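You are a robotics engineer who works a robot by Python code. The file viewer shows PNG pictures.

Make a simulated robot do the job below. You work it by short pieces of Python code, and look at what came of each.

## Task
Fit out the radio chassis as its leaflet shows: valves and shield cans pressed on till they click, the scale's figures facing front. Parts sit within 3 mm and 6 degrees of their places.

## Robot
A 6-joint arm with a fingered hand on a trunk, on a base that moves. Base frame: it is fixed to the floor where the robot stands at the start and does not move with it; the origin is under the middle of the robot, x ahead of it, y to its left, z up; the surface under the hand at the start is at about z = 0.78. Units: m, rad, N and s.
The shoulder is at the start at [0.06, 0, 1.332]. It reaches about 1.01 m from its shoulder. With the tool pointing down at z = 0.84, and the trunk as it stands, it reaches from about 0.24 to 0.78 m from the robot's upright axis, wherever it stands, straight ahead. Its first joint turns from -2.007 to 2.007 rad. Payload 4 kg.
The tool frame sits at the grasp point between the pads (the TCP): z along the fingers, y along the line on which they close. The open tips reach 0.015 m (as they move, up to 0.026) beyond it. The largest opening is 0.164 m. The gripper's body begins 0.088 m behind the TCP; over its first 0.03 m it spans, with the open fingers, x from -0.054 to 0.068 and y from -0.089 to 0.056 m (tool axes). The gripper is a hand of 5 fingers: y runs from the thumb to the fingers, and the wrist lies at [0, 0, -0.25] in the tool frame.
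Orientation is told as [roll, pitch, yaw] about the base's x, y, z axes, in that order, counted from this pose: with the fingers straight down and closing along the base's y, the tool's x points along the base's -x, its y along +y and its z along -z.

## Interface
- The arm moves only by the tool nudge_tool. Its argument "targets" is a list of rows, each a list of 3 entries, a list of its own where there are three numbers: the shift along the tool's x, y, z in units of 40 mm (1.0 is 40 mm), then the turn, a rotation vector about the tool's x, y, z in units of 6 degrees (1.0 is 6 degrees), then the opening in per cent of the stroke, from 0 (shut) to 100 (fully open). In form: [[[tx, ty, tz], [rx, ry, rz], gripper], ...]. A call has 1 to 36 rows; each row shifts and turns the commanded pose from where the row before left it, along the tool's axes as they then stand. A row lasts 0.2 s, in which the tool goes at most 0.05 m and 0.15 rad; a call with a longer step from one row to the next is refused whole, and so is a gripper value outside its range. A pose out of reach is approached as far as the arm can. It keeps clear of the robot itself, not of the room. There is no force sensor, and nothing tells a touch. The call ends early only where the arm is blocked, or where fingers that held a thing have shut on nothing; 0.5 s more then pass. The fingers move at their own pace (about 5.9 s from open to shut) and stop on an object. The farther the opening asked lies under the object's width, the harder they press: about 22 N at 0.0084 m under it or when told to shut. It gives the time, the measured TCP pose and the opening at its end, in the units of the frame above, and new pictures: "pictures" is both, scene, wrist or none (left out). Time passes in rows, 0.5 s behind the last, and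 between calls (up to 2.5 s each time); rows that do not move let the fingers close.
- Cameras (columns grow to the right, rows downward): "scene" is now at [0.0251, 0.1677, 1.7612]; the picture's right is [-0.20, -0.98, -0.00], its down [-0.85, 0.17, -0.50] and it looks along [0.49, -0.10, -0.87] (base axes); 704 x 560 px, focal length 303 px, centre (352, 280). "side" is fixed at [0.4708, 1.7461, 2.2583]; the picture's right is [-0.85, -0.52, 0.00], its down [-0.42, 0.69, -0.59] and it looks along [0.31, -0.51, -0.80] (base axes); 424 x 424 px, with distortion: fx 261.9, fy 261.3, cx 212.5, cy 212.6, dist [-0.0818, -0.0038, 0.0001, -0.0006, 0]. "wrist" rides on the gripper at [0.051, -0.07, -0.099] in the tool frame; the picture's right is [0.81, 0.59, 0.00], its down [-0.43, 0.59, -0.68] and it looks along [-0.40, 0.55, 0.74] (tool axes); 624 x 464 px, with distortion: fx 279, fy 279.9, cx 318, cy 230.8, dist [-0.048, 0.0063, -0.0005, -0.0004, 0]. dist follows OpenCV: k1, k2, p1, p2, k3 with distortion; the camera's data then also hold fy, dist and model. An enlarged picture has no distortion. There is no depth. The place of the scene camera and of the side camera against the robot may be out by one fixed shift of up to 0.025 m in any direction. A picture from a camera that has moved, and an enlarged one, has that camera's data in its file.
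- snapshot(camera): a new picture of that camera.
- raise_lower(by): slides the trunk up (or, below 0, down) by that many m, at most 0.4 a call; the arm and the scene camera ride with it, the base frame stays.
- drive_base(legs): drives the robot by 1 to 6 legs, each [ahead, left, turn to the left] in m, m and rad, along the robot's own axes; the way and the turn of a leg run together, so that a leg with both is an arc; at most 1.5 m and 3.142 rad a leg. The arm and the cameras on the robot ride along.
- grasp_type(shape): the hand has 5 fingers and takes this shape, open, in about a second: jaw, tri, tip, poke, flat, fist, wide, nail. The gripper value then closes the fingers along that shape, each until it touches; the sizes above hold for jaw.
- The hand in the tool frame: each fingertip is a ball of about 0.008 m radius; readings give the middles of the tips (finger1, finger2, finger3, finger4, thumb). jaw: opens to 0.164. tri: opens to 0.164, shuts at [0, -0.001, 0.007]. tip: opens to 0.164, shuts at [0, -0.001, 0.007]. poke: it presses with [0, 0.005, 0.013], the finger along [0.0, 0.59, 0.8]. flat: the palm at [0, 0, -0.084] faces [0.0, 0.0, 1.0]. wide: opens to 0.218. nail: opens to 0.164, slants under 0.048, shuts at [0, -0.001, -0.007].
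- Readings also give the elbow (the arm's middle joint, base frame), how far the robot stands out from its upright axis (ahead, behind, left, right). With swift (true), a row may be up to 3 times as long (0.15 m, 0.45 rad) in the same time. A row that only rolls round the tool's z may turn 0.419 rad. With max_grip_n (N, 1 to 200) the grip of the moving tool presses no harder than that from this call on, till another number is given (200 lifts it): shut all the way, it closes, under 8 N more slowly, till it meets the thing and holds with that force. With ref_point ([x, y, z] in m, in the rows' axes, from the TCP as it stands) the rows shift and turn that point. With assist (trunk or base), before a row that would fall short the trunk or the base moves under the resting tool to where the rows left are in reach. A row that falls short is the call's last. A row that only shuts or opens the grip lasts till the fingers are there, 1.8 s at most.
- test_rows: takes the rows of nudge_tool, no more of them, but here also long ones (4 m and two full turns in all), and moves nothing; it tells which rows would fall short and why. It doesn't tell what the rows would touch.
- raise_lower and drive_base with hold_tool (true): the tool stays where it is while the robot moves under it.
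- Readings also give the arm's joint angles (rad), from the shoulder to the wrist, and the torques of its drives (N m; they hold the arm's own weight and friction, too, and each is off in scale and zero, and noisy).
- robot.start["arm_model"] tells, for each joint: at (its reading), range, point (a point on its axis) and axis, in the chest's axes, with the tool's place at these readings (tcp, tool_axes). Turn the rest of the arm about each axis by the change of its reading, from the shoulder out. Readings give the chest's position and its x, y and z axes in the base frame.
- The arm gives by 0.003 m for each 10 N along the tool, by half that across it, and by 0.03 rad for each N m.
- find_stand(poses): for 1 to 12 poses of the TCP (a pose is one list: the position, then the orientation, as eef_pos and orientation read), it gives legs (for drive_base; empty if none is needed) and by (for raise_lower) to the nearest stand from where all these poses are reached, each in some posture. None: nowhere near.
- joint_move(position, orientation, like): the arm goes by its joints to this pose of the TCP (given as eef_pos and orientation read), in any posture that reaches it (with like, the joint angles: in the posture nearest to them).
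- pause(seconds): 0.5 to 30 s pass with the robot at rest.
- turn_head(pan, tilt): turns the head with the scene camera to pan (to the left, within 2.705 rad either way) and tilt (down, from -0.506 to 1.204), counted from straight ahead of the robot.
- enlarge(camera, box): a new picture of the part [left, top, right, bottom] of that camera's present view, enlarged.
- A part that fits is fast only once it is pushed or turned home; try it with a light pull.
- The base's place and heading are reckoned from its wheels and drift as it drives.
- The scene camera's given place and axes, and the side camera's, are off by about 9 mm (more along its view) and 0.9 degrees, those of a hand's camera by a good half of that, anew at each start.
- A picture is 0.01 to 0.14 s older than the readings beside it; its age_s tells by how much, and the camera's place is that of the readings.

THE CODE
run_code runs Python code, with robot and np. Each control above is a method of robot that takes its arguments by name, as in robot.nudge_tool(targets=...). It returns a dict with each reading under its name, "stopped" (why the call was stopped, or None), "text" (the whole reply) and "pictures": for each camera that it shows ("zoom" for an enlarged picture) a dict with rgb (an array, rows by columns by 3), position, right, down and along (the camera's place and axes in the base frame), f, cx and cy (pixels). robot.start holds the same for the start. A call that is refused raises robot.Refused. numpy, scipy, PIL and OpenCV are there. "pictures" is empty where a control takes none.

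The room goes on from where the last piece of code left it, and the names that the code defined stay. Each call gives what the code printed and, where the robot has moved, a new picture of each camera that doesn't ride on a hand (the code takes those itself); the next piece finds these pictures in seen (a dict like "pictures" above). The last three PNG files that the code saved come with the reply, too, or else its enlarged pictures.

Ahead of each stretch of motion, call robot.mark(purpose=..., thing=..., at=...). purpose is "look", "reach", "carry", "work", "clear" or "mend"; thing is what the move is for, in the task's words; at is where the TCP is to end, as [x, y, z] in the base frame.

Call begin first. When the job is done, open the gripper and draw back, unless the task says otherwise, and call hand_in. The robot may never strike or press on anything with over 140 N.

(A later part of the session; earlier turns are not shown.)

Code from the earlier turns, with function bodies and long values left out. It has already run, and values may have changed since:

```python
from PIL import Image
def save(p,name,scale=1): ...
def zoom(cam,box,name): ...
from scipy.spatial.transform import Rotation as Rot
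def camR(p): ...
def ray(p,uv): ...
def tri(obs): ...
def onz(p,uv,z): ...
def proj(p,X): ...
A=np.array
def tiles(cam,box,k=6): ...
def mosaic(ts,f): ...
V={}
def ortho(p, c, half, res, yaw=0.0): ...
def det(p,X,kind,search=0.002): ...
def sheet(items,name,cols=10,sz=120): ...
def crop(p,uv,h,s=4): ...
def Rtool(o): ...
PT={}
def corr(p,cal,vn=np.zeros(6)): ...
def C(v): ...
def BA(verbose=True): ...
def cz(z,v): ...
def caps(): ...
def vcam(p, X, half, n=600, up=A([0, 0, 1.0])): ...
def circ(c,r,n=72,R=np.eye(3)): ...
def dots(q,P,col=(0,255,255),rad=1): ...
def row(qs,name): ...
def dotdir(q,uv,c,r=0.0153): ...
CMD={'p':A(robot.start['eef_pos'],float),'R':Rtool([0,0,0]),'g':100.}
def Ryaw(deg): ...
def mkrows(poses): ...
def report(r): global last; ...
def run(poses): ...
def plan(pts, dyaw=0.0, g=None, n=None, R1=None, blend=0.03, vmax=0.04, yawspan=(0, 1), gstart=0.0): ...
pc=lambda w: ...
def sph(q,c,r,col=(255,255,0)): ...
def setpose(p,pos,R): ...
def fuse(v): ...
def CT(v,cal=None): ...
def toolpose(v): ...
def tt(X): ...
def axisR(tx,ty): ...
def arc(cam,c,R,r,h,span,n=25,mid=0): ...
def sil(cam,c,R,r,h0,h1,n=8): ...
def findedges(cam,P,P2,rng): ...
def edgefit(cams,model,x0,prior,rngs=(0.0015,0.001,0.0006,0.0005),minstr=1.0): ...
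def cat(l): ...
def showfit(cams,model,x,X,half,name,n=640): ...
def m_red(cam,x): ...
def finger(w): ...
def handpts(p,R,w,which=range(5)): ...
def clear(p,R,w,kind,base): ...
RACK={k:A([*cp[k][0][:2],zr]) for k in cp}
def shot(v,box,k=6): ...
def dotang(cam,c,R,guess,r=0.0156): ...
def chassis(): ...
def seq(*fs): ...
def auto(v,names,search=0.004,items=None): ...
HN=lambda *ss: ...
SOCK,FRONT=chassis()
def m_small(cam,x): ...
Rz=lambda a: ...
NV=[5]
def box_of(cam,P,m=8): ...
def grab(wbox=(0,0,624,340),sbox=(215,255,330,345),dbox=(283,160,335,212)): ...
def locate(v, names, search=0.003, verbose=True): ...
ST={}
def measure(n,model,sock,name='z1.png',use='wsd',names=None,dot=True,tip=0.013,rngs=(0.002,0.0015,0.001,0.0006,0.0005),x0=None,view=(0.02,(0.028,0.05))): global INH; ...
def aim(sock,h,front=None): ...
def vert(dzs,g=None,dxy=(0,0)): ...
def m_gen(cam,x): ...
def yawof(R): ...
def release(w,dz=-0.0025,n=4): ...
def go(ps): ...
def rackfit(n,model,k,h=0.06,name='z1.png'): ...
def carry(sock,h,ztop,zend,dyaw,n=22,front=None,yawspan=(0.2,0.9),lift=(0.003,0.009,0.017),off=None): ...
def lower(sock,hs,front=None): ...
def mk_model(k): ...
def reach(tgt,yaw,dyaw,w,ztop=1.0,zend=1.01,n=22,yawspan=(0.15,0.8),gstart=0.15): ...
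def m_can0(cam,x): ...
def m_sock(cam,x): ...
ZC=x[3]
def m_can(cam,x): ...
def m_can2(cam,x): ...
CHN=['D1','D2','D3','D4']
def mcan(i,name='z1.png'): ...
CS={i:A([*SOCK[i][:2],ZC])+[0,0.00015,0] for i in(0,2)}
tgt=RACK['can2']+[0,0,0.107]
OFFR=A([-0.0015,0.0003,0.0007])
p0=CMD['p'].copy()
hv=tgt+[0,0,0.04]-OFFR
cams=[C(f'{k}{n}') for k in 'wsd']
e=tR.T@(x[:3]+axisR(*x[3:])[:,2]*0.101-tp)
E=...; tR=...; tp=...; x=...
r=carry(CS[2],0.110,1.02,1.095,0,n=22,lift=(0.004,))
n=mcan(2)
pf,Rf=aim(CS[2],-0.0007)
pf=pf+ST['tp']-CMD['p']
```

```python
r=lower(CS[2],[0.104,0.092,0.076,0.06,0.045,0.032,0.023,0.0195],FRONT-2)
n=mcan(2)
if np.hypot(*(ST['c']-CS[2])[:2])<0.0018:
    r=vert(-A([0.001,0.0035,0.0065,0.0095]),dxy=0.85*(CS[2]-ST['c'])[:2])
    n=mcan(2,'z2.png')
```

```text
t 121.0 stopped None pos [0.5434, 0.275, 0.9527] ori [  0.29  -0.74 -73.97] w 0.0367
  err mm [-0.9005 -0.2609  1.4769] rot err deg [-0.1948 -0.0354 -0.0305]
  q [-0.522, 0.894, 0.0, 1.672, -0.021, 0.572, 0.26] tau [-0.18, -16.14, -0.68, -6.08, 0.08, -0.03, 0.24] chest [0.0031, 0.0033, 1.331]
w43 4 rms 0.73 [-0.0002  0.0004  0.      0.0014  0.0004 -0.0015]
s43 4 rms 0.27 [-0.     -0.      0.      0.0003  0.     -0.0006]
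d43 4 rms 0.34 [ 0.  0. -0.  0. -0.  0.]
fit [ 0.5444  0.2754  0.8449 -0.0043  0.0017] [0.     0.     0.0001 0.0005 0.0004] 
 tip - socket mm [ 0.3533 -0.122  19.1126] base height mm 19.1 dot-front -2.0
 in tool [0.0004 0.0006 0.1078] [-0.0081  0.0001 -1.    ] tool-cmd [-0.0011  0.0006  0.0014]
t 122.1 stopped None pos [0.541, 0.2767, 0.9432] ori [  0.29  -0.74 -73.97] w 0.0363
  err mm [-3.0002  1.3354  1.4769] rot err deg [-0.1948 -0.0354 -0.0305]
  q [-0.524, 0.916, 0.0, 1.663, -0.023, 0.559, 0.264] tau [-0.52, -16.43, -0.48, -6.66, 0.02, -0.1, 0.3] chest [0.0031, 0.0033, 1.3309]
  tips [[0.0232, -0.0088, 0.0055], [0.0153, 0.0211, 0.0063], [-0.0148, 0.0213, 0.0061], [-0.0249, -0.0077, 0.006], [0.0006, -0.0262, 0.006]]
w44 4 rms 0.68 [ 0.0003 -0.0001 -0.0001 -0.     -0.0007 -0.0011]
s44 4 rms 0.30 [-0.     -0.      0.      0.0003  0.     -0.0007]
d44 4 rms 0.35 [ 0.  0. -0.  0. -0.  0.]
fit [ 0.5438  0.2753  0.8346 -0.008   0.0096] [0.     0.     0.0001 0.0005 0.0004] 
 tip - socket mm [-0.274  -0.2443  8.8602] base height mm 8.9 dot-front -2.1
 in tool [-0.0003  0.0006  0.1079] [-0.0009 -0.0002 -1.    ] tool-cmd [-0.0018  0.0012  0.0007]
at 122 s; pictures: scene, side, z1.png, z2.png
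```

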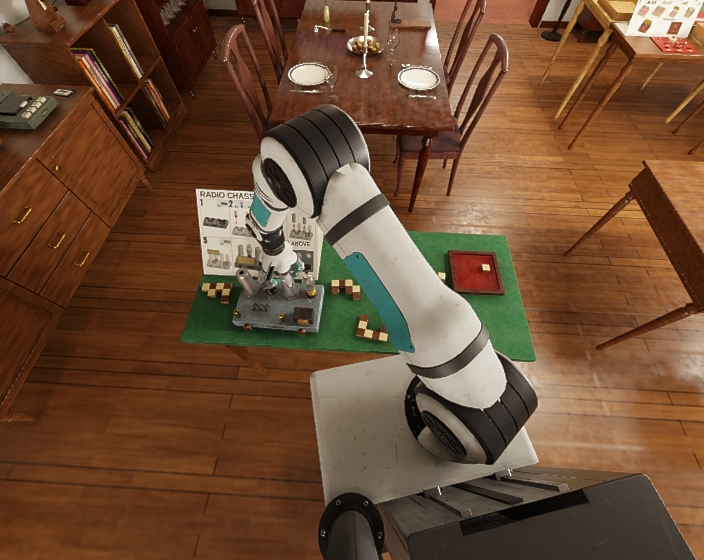

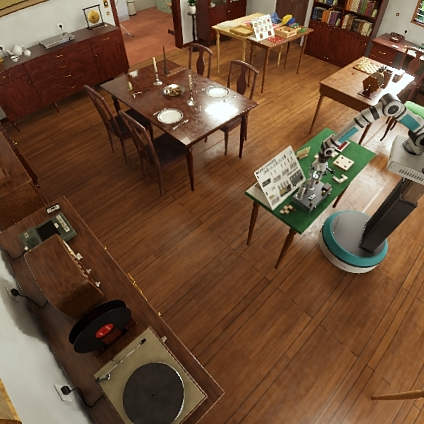

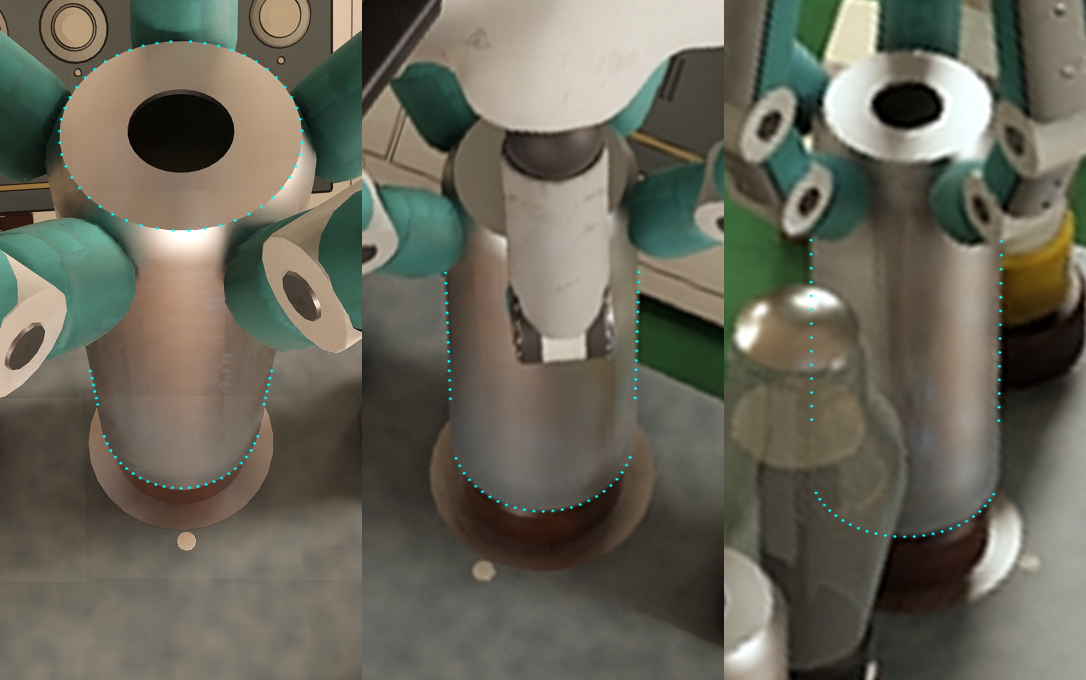

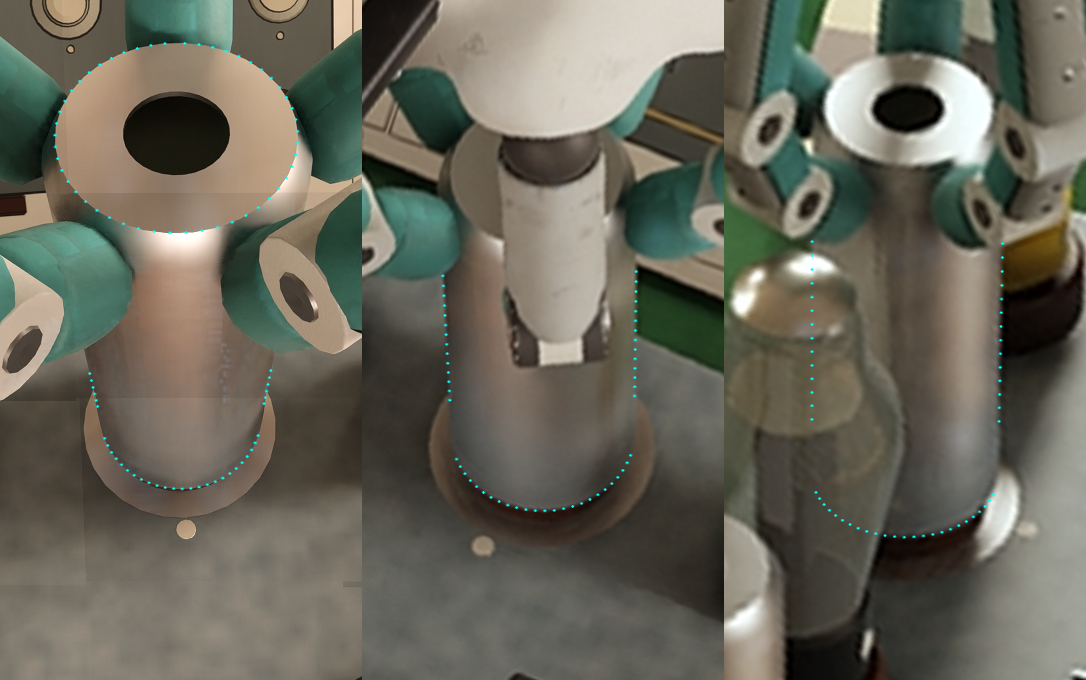

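```python
robot.mark(purpose='work',thing='second shield can',at=(CS[2]+[0,0,0.107]).tolist())
r=vert(-A([0.0025,0.005,0.008,0.011,0.0135,0.0155,0.0175]),dxy=(0.0009,-0.0006))
n=mcan(2)
if ST['c'][2]-ZC<0.0003:
    d=(ST['tp']-CMD['p'])[2]+0.003
    r=vert(d*A([0.35,0.7,0.9,1]))
    n=mcan(2,'z2.png')
```

```text
t 124.0 stopped None pos [0.5432, 0.275, 0.9323] ori [  0.4   -0.52 -73.91] w 0.0369
  err mm [-1.7002  0.2354  8.0769] rot err deg [ 0.0572 -0.0821  0.0279]
  q [-0.52, 0.946, 0.0, 1.642, -0.016, 0.55, 0.255] tau [0.43, -10.75, -0.53, -3.63, -0.73, -0.64, 0.23] chest [0.0001, 0.0022, 1.3314]
  tips [[0.0232, -0.0088, 0.0055], [0.015, 0.0204, 0.006], [-0.0162, 0.0208, 0.0064], [-0.0245, -0.0073, 0.0061], [0.0006, -0.0262, 0.006]]
w45 4 rms 0.96 [-0.      0.0007  0.0003  0.0012 -0.0001 -0.0001]
s45 4 rms 0.19 [-0.0001 -0.      0.0001  0.0003 -0.     -0.0005]
d45 4 rms 0.34 [ 0.  0. -0.  0. -0.  0.]
fit [ 0.544   0.2755  0.825   0.0023 -0.0023] [0.     0.     0.0001 0.0005 0.0004] 
 tip - socket mm [-0.0292  0.0143 -0.6932] base height mm -0.7 dot-front -2.0
 in tool [ 0.0005 -0.0003  0.1071] [-0.0102  0.0075 -0.9999] tool-cmd [-0.0013  0.0009  0.0079]
t 125.0 stopped None pos [0.5424, 0.275, 0.9345] ori [  0.11  -0.63 -74.14] w 0.0372
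  err mm [-2.5002  0.2354 -0.6405] rot err deg [-0.132   0.1617 -0.2041]
  q [-0.52, 0.937, 0.0, 1.651, -0.017, 0.552, 0.258] tau [-0.04, -19.06, -0.45, -8.69, -0.42, 0.0, 0.32] chest [0.0019, 0.0031, 1.331]
  tips [[0.0232, -0.0088, 0.0055], [0.0156, 0.0211, 0.006], [-0.0162, 0.0208, 0.0064], [-0.0245, -0.0073, 0.0061], [0.0006, -0.0262, 0.006]]
w46 4 rms 0.92 [ 0.0003  0.     -0.0001  0.0006 -0.0008 -0.0004]
s46 4 rms 0.14 [-0.     -0.      0.      0.0002  0.     -0.0005]
d46 4 rms 0.34 [ 0.  0. -0.  0. -0.  0.]
fit [ 0.544   0.2755  0.8251  0.0018 -0.0009] [0.     0.     0.0001 0.0005 0.0004] 
 tip - socket mm [-0.0439 -0.0064 -0.5913] base height mm -0.6 dot-front -2.1
 in tool [0.0006 0.0002 0.1079] [-0.0123  0.0044 -0.9999] tool-cmd [-0.0016  0.0012 -0.0021]
at 125 s; pictures: scene, side, z1.png, z2.png
```

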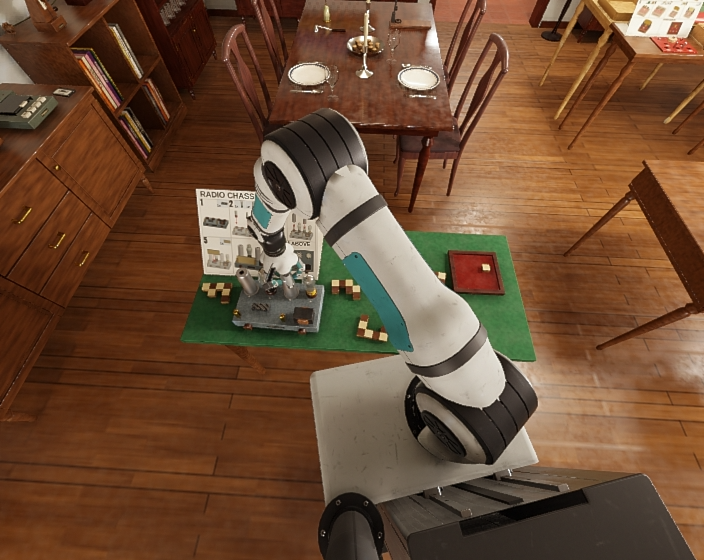

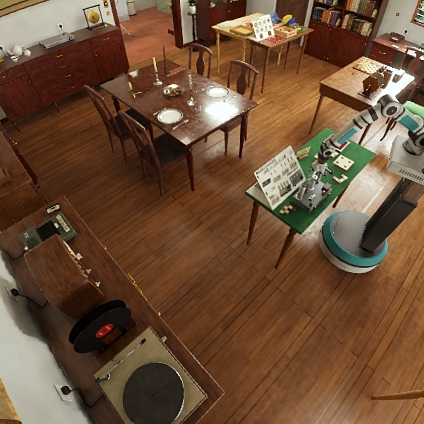

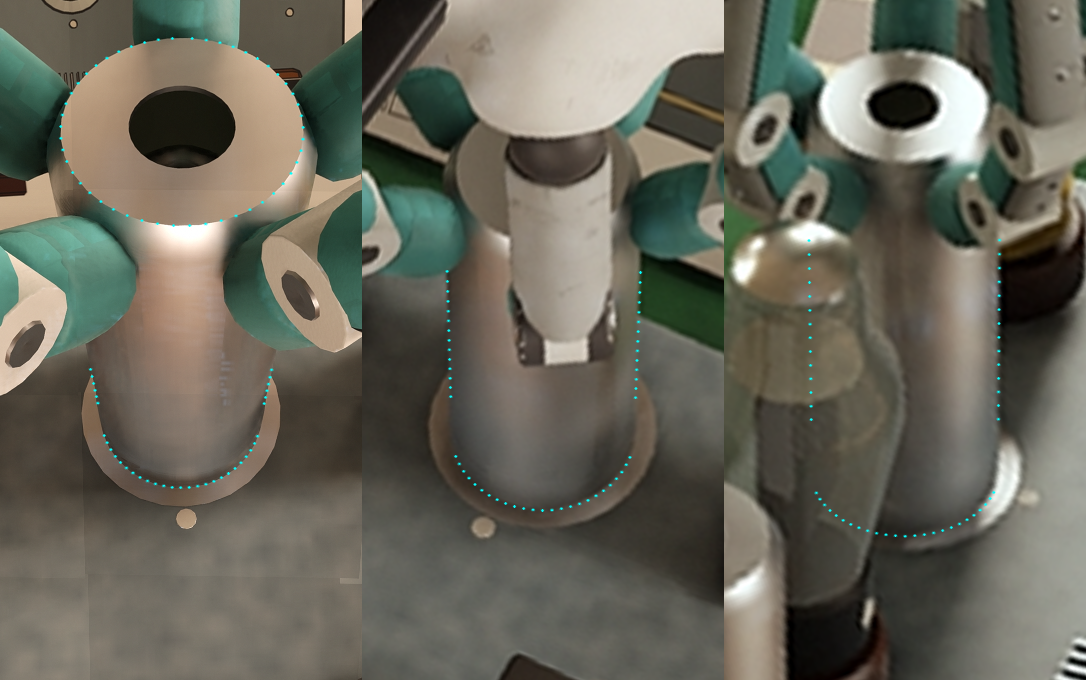

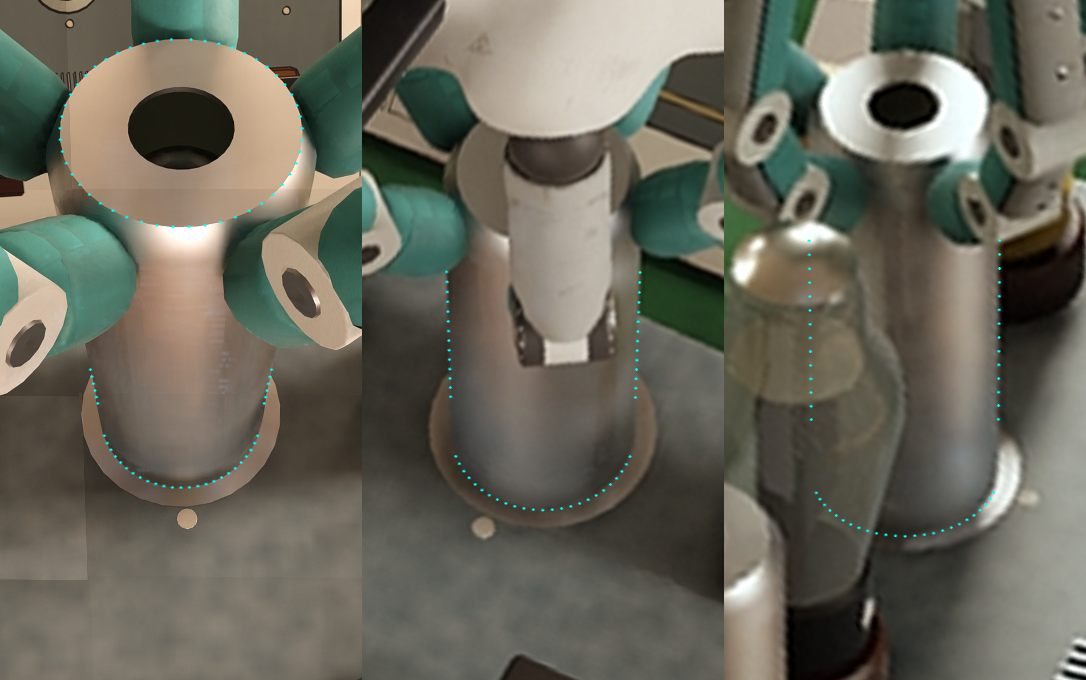

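```python
PL,e1=tri([(C('s0'),A((137,381))*2),(C('d0'),A((437,536))/0.7)]);PR,e2=tri([(C('s0'),A((274,392))*2),(C('d0'),A((519,463))/0.7)])
print(PL,PR,e1,e2,np.linalg.norm(PL-PR))
rows_=[]
for P in(PL,PR):
    rows_.append(np.hstack([vcam(C(v),P-[0,0,0.018],(0.018,0.028),400)['rgb'] for v in('s0','d0','w0','w34','w42')]))
Image.fromarray(np.vstack(rows_)).save('z1.png')
SC=(PT['SL']+PT['SR'])/2;print(PT['SL'],PT['SR'],np.linalg.norm(PT['SL']-PT['SR']))
ims=[vcam(C(v),SC-[0,0,0.03],(0.09,0.05),320)['rgb'] for v in('s0','d0','w0','w1','w30','w24')]
Image.fromarray(np.vstack([np.hstack(ims[i:i+2]) for i in(0,2,4)])).save('z2.png')
save(crop(V['s0'],(280,430),210,2.4),'z3.png')
```

```text
[0.4879 0.4502 0.8631] [0.4456 0.3087 0.8662] [0.0002, 0.0002] [0.0001, 0.0001] 0.14770172565458492
[ 0.7628 -0.0082  0.8509] [ 0.692  -0.1407  0.8507] 0.15021797487596755
at 125 s; pictures: z1.png, z2.png, z3.png
```

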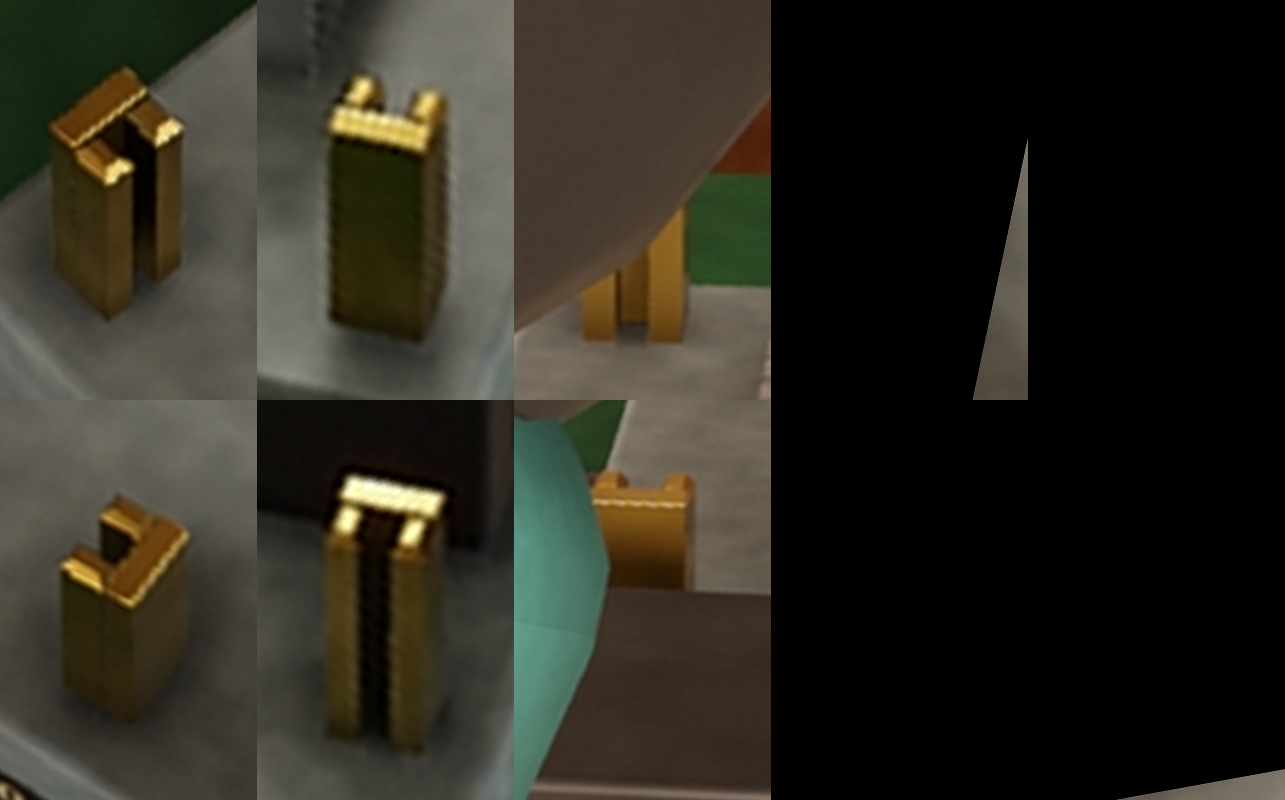

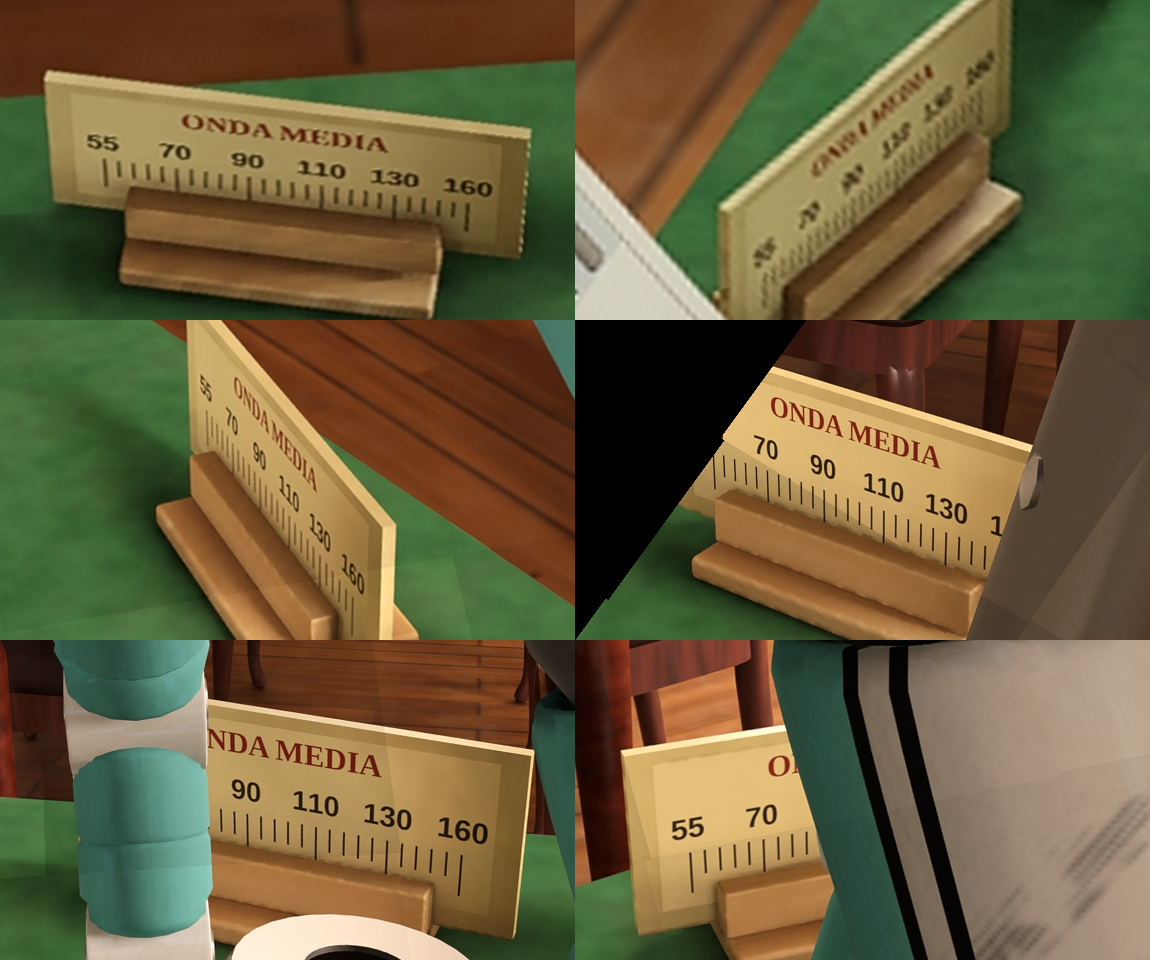

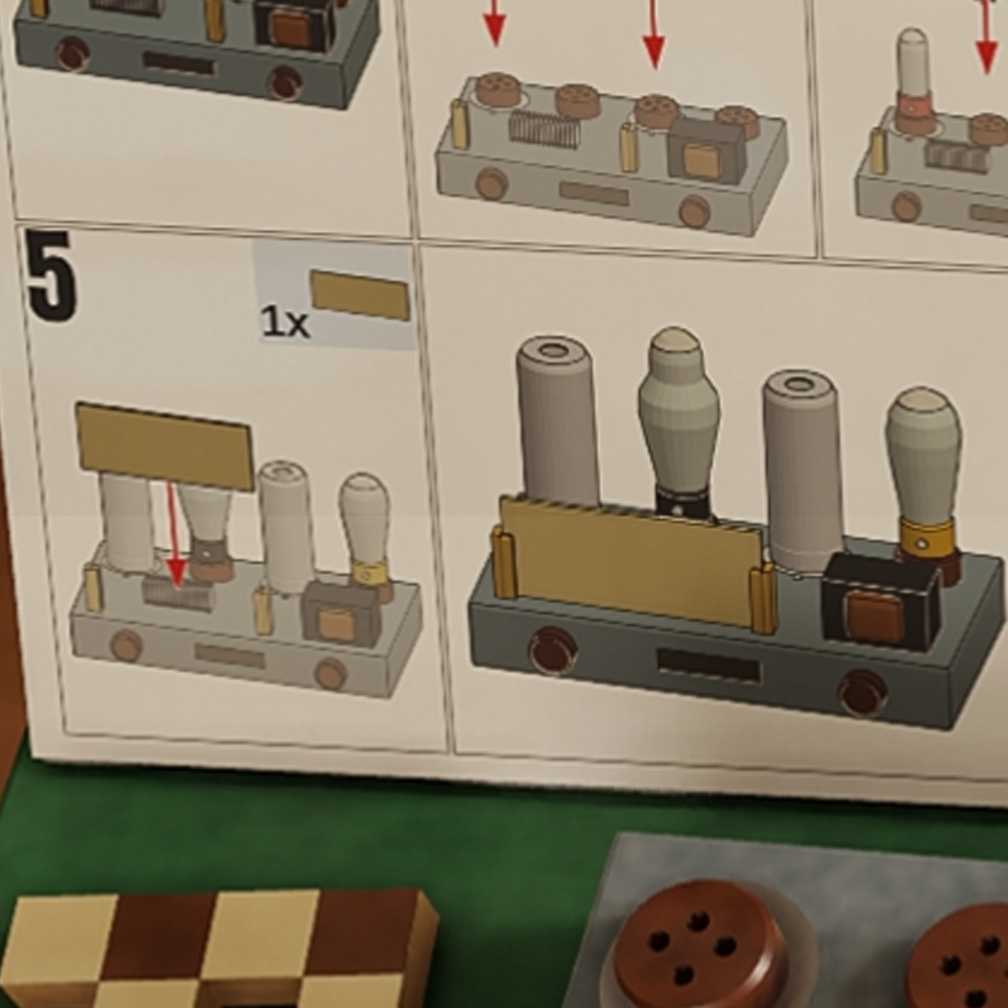

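```python
def line(c,R,a,b,n=10):
    P=c+np.linspace(a,b,n)@R.T;d=R@(A(b)-A(a));return P,P+d/np.linalg.norm(d)*0.0002
# frames: x = toward the front, y = toward the robot's right, z up
def m_posts(cam,x):
    c=A([x[0],x[1],0.8255]);R=Rz(FRONT+x[2]*180/np.pi);a,b,w,s=x[3:7];o=R.T@(cam['position']-c);l=[];k=cam['tag']
    vl=lambda X,Y,h0=0.003,h1=0.033:l.append(line(c,R,(X,Y,h0),(X,Y,h1),10))
    if k=='s': 
        for X,Y in((w,-a),(w,-b),(s,-b),(-s,-b),(-w,-b),(w,b),(w,a),(-w,a)):vl(X,Y)
    if k=='d':
        for X,Y in((-w,-a),(w,-a),(w,-b),(-w,b),(-s,b),(s,b),(w,a)):vl(X,Y)
    if k=='w':
        for X,Y in((w,-b),(s,-b),(-s,-b),(-w,-b)):vl(X,Y,0.001,0.008)
        vl(-w,b,0.026,0.035)
    return cat(l)
def CC(v): d=C(v);d['tag']=v[0];return d
locate('s22',CHN+HN(4))
cams=[CC(v) for v in('s0','s22','s30','d0','d30','w0')]
pm=(PL+PR)/2
xp,s_,E=edgefit(cams,m_posts,[pm[0],pm[1],0,0.0795,0.0685,0.007,0.0023],A([0.003,0.003,0.003]+[0.002]*4),rngs=(0.002,0.0015,0.001,0.001,0.0008));print(xp*1000,s_*1000)
SLOT=A([xp[0],xp[1],0.8255]);print('in chassis frame',Rz(FRONT).T@(SLOT-SOCK.mean(0)))
rows_=[]
for P in(PL,PR):
    l=[]
    for cm in cams[::3]+cams[-1:]:
        q=vcam(cm,P-[0,0,0.018],(0.018,0.028),400);dots(q,m_posts(cm,xp)[0]);l.append(q['rgb'])
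    rows_.append(np.hstack(l))
Image.fromarray(np.vstack(rows_)).save('z1.png')
def Rsc(x): return axisR(x[3],x[4])@Rot.from_rotvec([0,0,x[5]]).as_matrix()
def m_scale0(cam,x,full=False):
    c=x[:3];R=Rsc(x);L,H,T=x[6:9]/A([2,1,2]);o=R.T@(cam['position']-c);sx=np.sign(o[0])*T
    l=[line(c,R,(X,-L*.97,H),(X,L*.97,H),24) for X in(T,-T)]+[line(c,R,(sx,Y,0.003),(sx,Y,H-0.003),14) for Y in(L,-L)]
    l+=[line(c,R,(sx,Y*(0.03 if full else 0.72),0),(sx,Y*0.97,0),14 if full else 6) for Y in(L,-L)]
    if cam.get('end',0): Y=cam['end']*L;l.append(line(c,R,(-sx,Y,0.003),(-sx,Y,H-0.003),14))
    return cat(l)
cams=[CC(v) for v in('s0','d0','w0','w1','w30','w24')];cams[1]['end']=-1;cams[2]['end']=1
d=PT['SL']-PT['SR'];ya=np.arctan2(d[1],d[0])+np.pi/2
xs,s_,E=edgefit(cams,m_scale0,[*(SC+[0.002*np.cos(ya),0.002*np.sin(ya),-0.06]),0,0,ya,0.15,0.06,0.004],A([0.003]*3+[0.05]*3+[0.002]*3),rngs=(0.003,0.002,0.0015,0.001,0.0008));print(xs,s_,np.degrees(xs[5]))
ims=[]
for cm in cams:
    q=vcam(cm,SC-[0,0,0.03],(0.09,0.05),320);dots(q,m_scale0(cm,xs)[0],(0,0,255));ims.append(q['rgb'])
Image.fromarray(np.vstack([np.hstack(ims[i:i+2]) for i in(0,2,4)])).save('z2.png')
```

```text
s22 8 rms 0.15 [-0.     -0.     -0.      0.0001  0.     -0.0006]
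[466.5048 380.5004   0.7058  80.3028  68.3199   6.8457   2.3409] [0.0256 0.0295 0.3025 0.0474 0.0414 0.0256 0.0324]
in chassis frame [ 0.104  -0.0441 -0.0146]
[ 0.7253 -0.0735  0.7901  0.0015 -0.0009  2.6501  0.1507  0.0606  0.0042] [0.0001 0.     0.0001 0.0012 0.0007 0.0004 0.0001 0.0001 0.    ] 151.83900619917816
at 125 s; pictures: z1.png, z2.png
```

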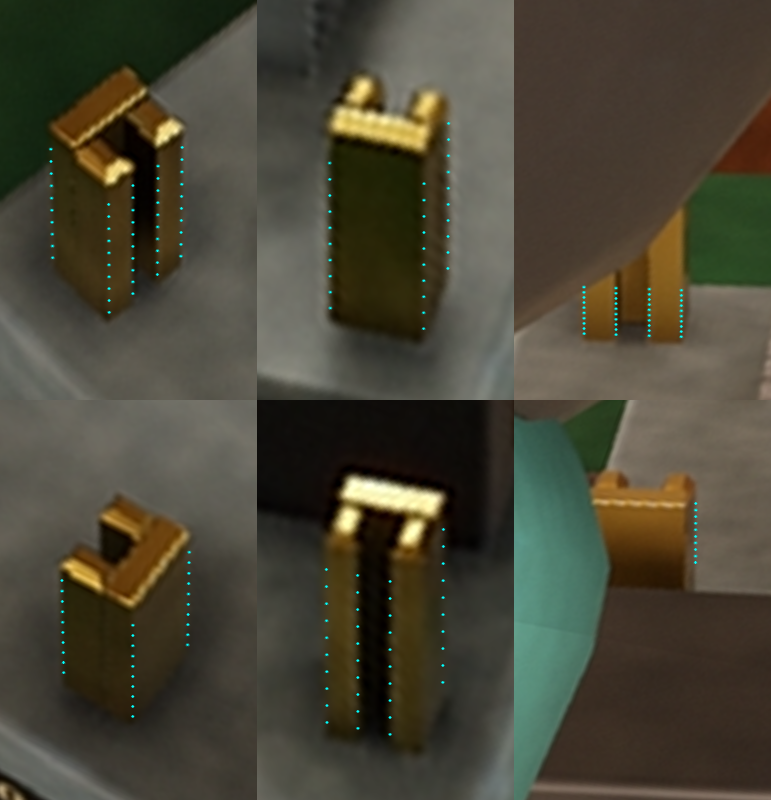

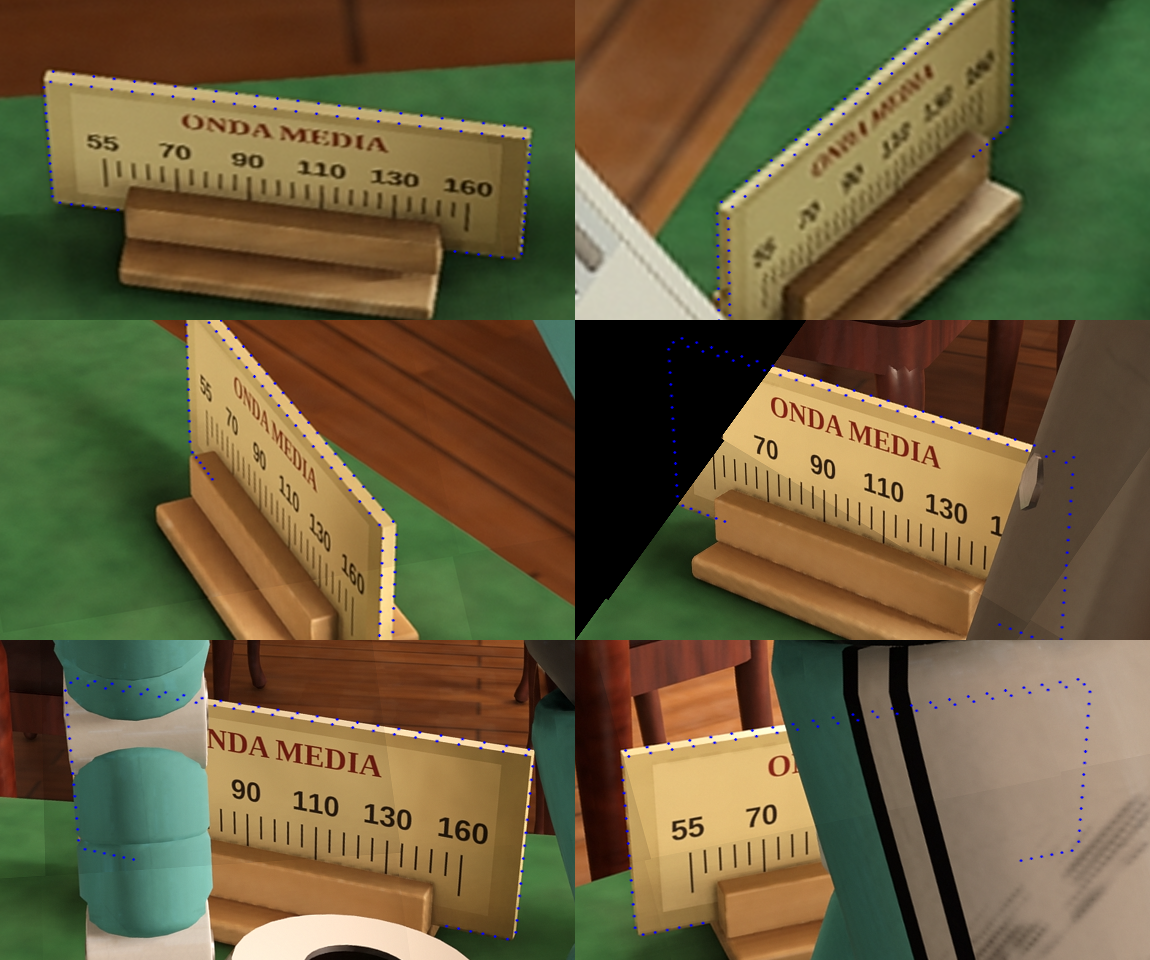

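```python
robot.mark(purpose='clear',thing='second shield can',at=[CS[2][0],CS[2][1],1.005])
p0=CMD['p'].copy()
r=go(seq(lambda:release(0.049,dz=-0.002,n=3),lambda:plan([[p0[0],p0[1],1.005]],n=5)))
YS=np.degrees(xs[5])+90-360
tgt=xs[:3]+[0,0,0.055]+Ryaw(YS)@[0,0.001,0]
robot.mark(purpose='reach',thing='scale',at=tgt.tolist())
r=robot.grasp_type(shape='tri');CMD['g']=100.;report(r);print(r['fingertips'])
OFFR=A([-0.002,0.0003,0.0008])
hv=tgt+[0,0,0.045]-OFFR
r=go(plan([[hv[0],hv[1],0.975],hv],YS-yawof(CMD['R']),R1=Ryaw(YS),g=pc(0.034),n=21))
print(r['fingertips'])
n=grab((0,0,624,420),(320,190,440,280),(275,110,340,175))
save(V[f'w{n}'],'z1.png',0.28)
SD=xs[6:9]
m_scale=lambda cam,x:m_scale0(cam,np.r_[x,SD])
cams=[CC(f'{k}{n}') for k in 'wsd']
x,s_,E=edgefit(cams[:1],m_scale,xs[:6],A([0.002,0.002,0.001,0.01,0.01,0.01]),rngs=(0.002,0.0015,0.001,0.0006));print(x,s_,x-xs[:6])
tp,tR=toolpose(f'w{n}');print('in tool',tR.T@(x[:3]+Rsc(x)[:,2]*0.048-tp),tR.T@Rsc(x),'tool-cmd',tp-CMD['p'])
def showsc(cams,model,x,X,name,half=(0.1,0.06),extra=None):
    ims=[]
    for cm in cams:
        q=vcam(cm,X,half,420);dots(q,model(cm,x)[0],(0,0,255))
        if extra is not None: dots(q,extra,(0,255,0))
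        ims.append(q['rgb'])
    Image.fromarray(np.vstack(ims)).save(name)
showsc(cams,m_scale,x,x[:3]+[0,0,0.04],'z2.png')
```

```text
8 rows
t 127.0 stopped None pos [0.5435, 0.2735, 1.0058] ori [  0.23  -0.63 -73.97] w 0.0475
  err mm [-1.4002 -1.2646  0.8   ] rot err deg [-0.1005  0.0514 -0.031 ]
  q [-0.518, 0.782, 0.0, 1.707, -0.019, 0.648, 0.253] tau [-0.28, -14.88, -0.75, -7.68, -0.03, 0.02, 0.29] chest [0.0017, 0.003, 1.3314]
t 127.9 stopped None pos [0.5433, 0.2733, 1.0056] ori [  0.23  -0.63 -73.97] w 0.159
  err mm [-1.6002 -1.4646  0.6   ] rot err deg [-0.1005  0.0514 -0.031 ]
  q [-0.518, 0.782, 0.0, 1.707, -0.019, 0.649, 0.255] tau [-0.19, -15.53, -0.78, -7.53, 0.03, 0.01, 0.33] chest [0.0016, 0.003, 1.3315]
[[0.1037, -0.0342, -0.0037], [0.052, 0.0707, 0.0077], [-0.052, 0.0713, 0.0069], [-0.1038, -0.0343, -0.0043], [-0.0008, -0.0887, 0.007]]
21 rows
t 132.6 stopped None pos [0.7266, -0.0744, 0.8914] ori [  -0.11   -0.17 -118.09] w 0.0336
  err mm [-1.6184 -0.1638  2.1236] rot err deg [-0.0976  0.1821  0.0742]
  q [0.113, 1.281, 0.0, 1.056, -0.002, 0.806, 0.379] tau [-0.15, -19.37, -0.26, -8.79, 0.03, -0.02, 0.2] chest [0.0034, 0.001, 1.3312]
[[0.1115, -0.036, -0.0102], [0.015, 0.0192, 0.0067], [-0.0143, 0.0203, 0.0071], [-0.112, -0.0372, -0.0114], [0.0001, -0.0256, 0.0062]]
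[ 0.7264 -0.0739  0.7893  0.0022  0.0014  2.6497] [0.0001 0.     0.0002 0.0019 0.0013 0.001 ] [ 0.0011 -0.0004 -0.0007  0.0007  0.0023 -0.0004]
in tool [0.0009 0.0002 0.054 ] [[ 0.0012 -1.     -0.0001]
 [-1.     -0.0012 -0.0006]
 [ 0.0006  0.0001 -1.    ]] tool-cmd [-0.0021 -0.0002  0.0021]
at 133 s; pictures: scene, side, z1.png, z2.png
```

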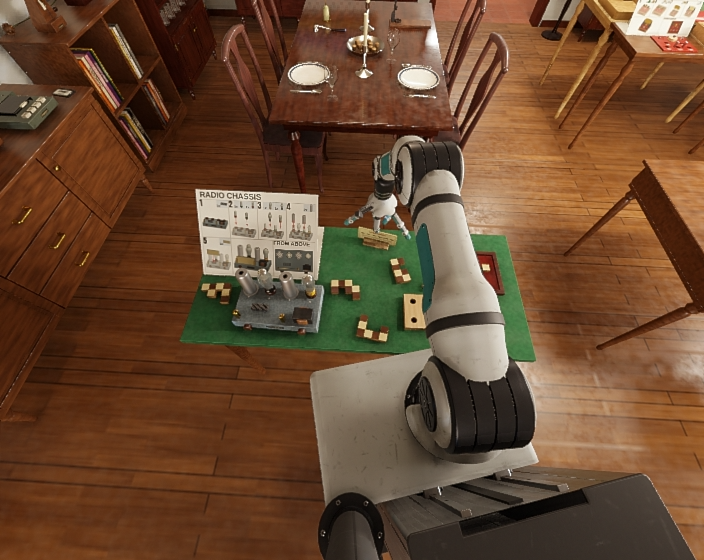

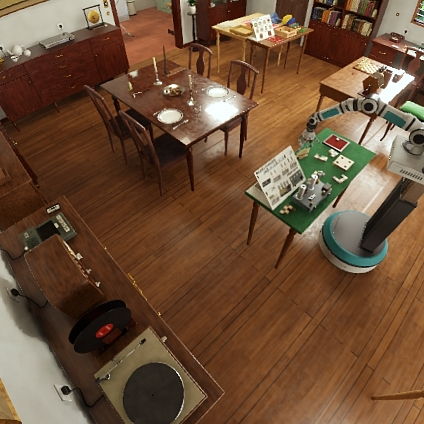

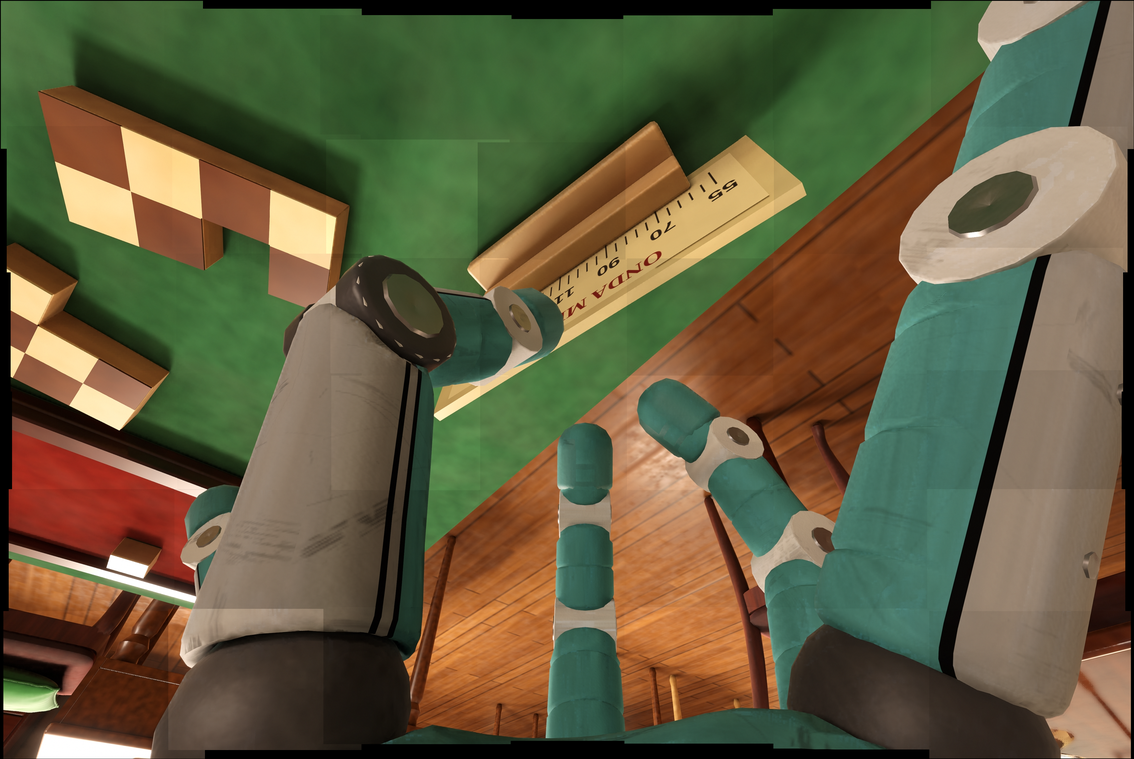

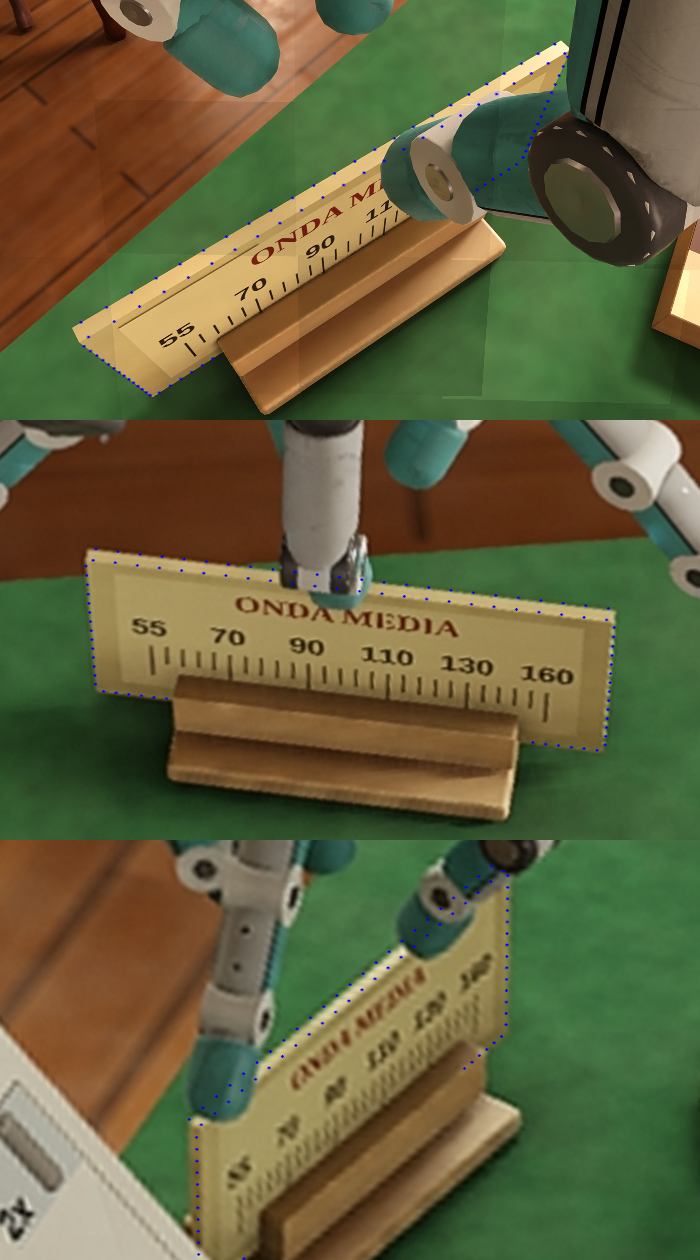

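```python
r=go(plan([CMD['p']+CMD['R']@[0.0007,0.0008,0.047]],n=4,g=pc(0.020)))
def scfit(x0,pr,name):
    n=grab((100,0,624,420),(320,190,440,280),(275,110,340,175))
    cams=[CC(f'{k}{n}') for k in 'wsd']
    x,s_,E=edgefit(cams[:1],m_scale,x0,A(pr),rngs=(0.002,0.0015,0.001,0.0006));print(x,s_,x-xs[:6])
    tp,tR=toolpose(f'w{n}');e=tR.T@(x[:3]+Rsc(x)[:,2]*0.048-tp);print('in tool',e,tR.T@Rsc(x),'tool-cmd',tp-CMD['p'],np.median(E[0][2]))
    showsc(cams[:2],m_scale,x,x[:3]+[0,0,0.04],name);return x,tp,tR,e,np.median(E[0][2])
x,tp,tR,e,es=scfit(x,[0.002,0.002,0.001,0.01,0.01,0.01],'z1.png')
if abs(e[1]+0.0006)<0.002 and es>1.5:
    p=CMD['p']+CMD['R']@[0,0.7*(e[1]+0.0006),0];ps=[(p,CMD['R'],0)]*6
    r=robot.nudge_tool(targets=mkrows(ps),max_grip_n=14);CMD.update(p=p,g=0);report(r);print(r['fingertips'])
    x,tp,tR,e,es=scfit(x,[0.002,0.002,0.002,0.03,0.03,0.03],'z1.png')
    INH=(tR.T@(x[:3]-tp),tR.T@Rsc(x))
```

```text
4 rows
t 133.9 stopped None pos [0.7261, -0.0757, 0.8425] ori [  -0.11   -0.06 -118.09] w 0.0226
  err mm [-3.1541 -1.7034  0.2236] rot err deg [0.0035 0.1281 0.0743]
  q [0.113, 1.405, 0.0, 0.944, 0.0, 0.792, 0.377] tau [-0.41, -19.53, -0.58, -8.02, 0.06, -0.11, 0.34] chest [0.0034, 0.0009, 1.3313]
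[ 0.7259 -0.0742  0.7881  0.0041 -0.0009  2.6501] [0.0001 0.     0.0002 0.0022 0.0012 0.0013] [ 0.0006 -0.0007 -0.002   0.0027 -0.     -0.    ]
in tool [ 0.0011 -0.0009  0.0063] [[ 0.0009 -1.     -0.0007]
 [-1.     -0.0009  0.0027]
 [-0.0027  0.0007 -1.    ]] tool-cmd [-0.0028 -0.0016  0.0001] 19.767906
t 136.2 stopped None pos [0.7262, -0.0758, 0.8429] ori [  -0.06   -0.06 -118.09] w 0.0
  err mm [-2.8498 -1.9128  0.6236] rot err deg [-0.0235  0.0775  0.0744]
  q [0.113, 1.403, 0.0, 0.949, -0.002, 0.791, 0.377] tau [-0.29, -19.51, -0.5, -8.49, 0.06, -0.03, 0.31] chest [0.0035, 0.0009, 1.3312]
[[0.0911, -0.0294, 0.0042], [0.0065, 0.0067, 0.0062], [-0.0052, 0.0071, 0.0085], [-0.0939, -0.03, 0.0026], [0.0004, -0.0081, 0.0059]]
[ 0.7323 -0.0736  0.7772  0.0189 -0.0366  2.6375] [0.0001 0.     0.0002 0.0027 0.0012 0.0017] [ 0.007  -0.0001 -0.0129  0.0174 -0.0357 -0.0126]
in tool [0.0035 0.006  0.0177] [[ 0.0131 -0.9996 -0.0253]
 [-0.9994 -0.0139  0.0332]
 [-0.0336  0.0248 -0.9991]] tool-cmd [-0.0028 -0.0017  0.0005] 9.017188
at 136 s; pictures: scene, side, z1.png
```

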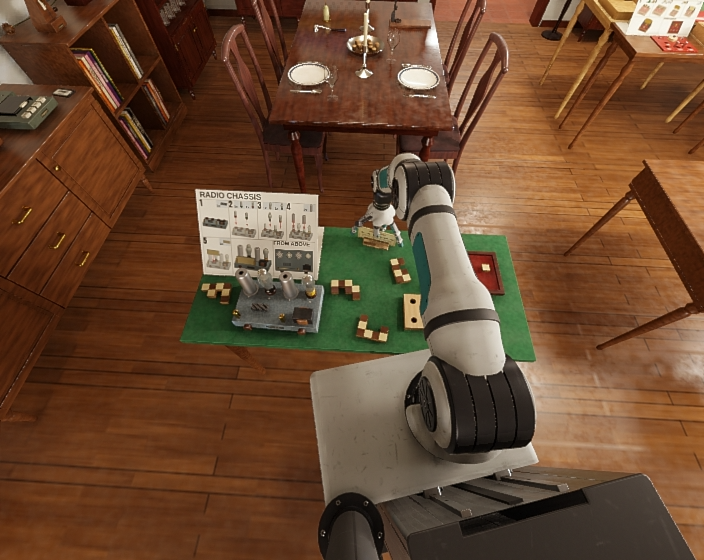

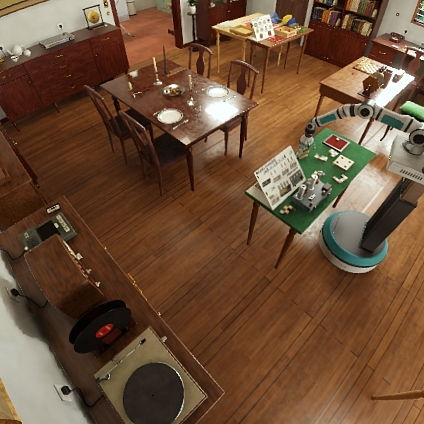

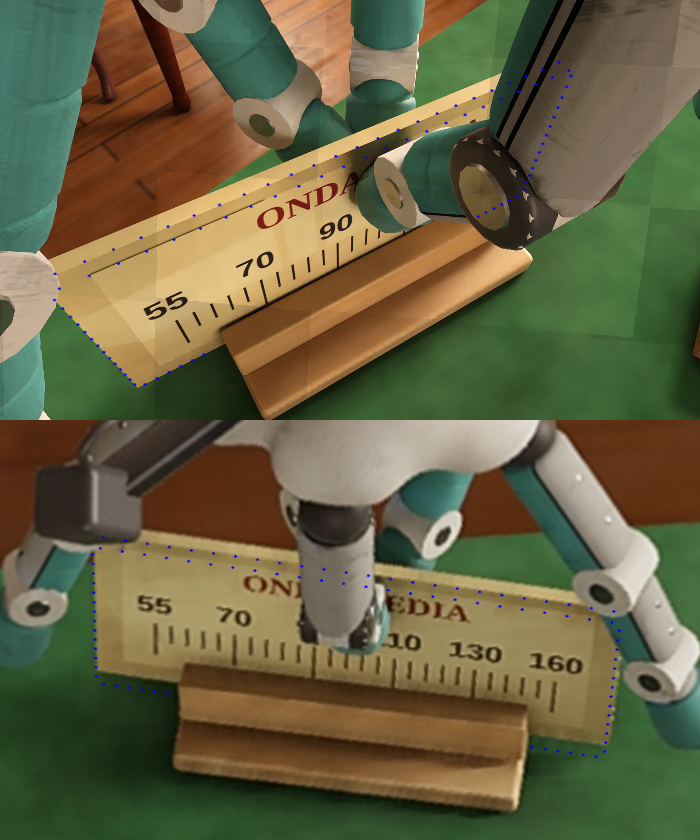

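```python
n=NV[0]-1
def score(cams,model,x):
    return sum(np.log1p(findedges(c,*model(c,x),0.0001)[2]).mean() for c in cams)
def multifit(cams,model,x0,pr,k=14,seed=0):
    rg=np.random.default_rng(seed);res=[]
    for i in range(k):
        xi=A(x0)+(rg.normal(size=len(x0))*pr*0.5 if i else 0)
        xi=edgefit(cams[1:],model,xi,pr,rngs=(0.002,0.0015))[0] if len(cams)>1 else xi
        xi,s_,E=edgefit(cams,model,xi,pr,rngs=(0.0012,0.0008,0.0005));res.append((score(cams,model,xi),xi,s_))
    res.sort(key=lambda a:-a[0]);print('scores',[round(float(a[0]),2) for a in res[:6]]);return res[0][1:]
for k in 'wsd': locate(f'{k}{n}',['X1','X2','X3'])
cams=[CC(f'{k}{n}') for k in 'wsd']
x,s_=multifit(cams,m_scale,xs[:6]+[0,0,0.002,0,0,0],A([0.002,0.002,0.003,0.03,0.03,0.02]));print(x,s_,x-xs[:6])
tp,tR=toolpose(f'w{n}');INH=(tR.T@(x[:3]-tp),tR.T@Rsc(x));print(INH)
showsc(cams,m_scale,x,x[:3]+[0,0,0.04],'z1.png')
```

```text
w49 too few features 0
s49 too few features 1
d49 3 rms 0.21 [ 0.0001 -0.      0.     -0.     -0.      0.    ]
scores [7.25, 7.25, 7.25, 7.25, 7.25, 7.25]
[ 0.7265 -0.0731  0.7899  0.0128 -0.038   2.643 ] [0.0001 0.     0.0001 0.0013 0.0012 0.001 ] [ 0.0011  0.0003 -0.0002  0.0114 -0.0371 -0.0071]
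(array([ 0.0024, -0.0009,  0.0529]), array([[ 0.0076, -0.9995, -0.0293],
       [-0.9996, -0.0084,  0.0285],
       [-0.0288,  0.0291, -0.9992]]))
at 136 s; pictures: z1.png
```

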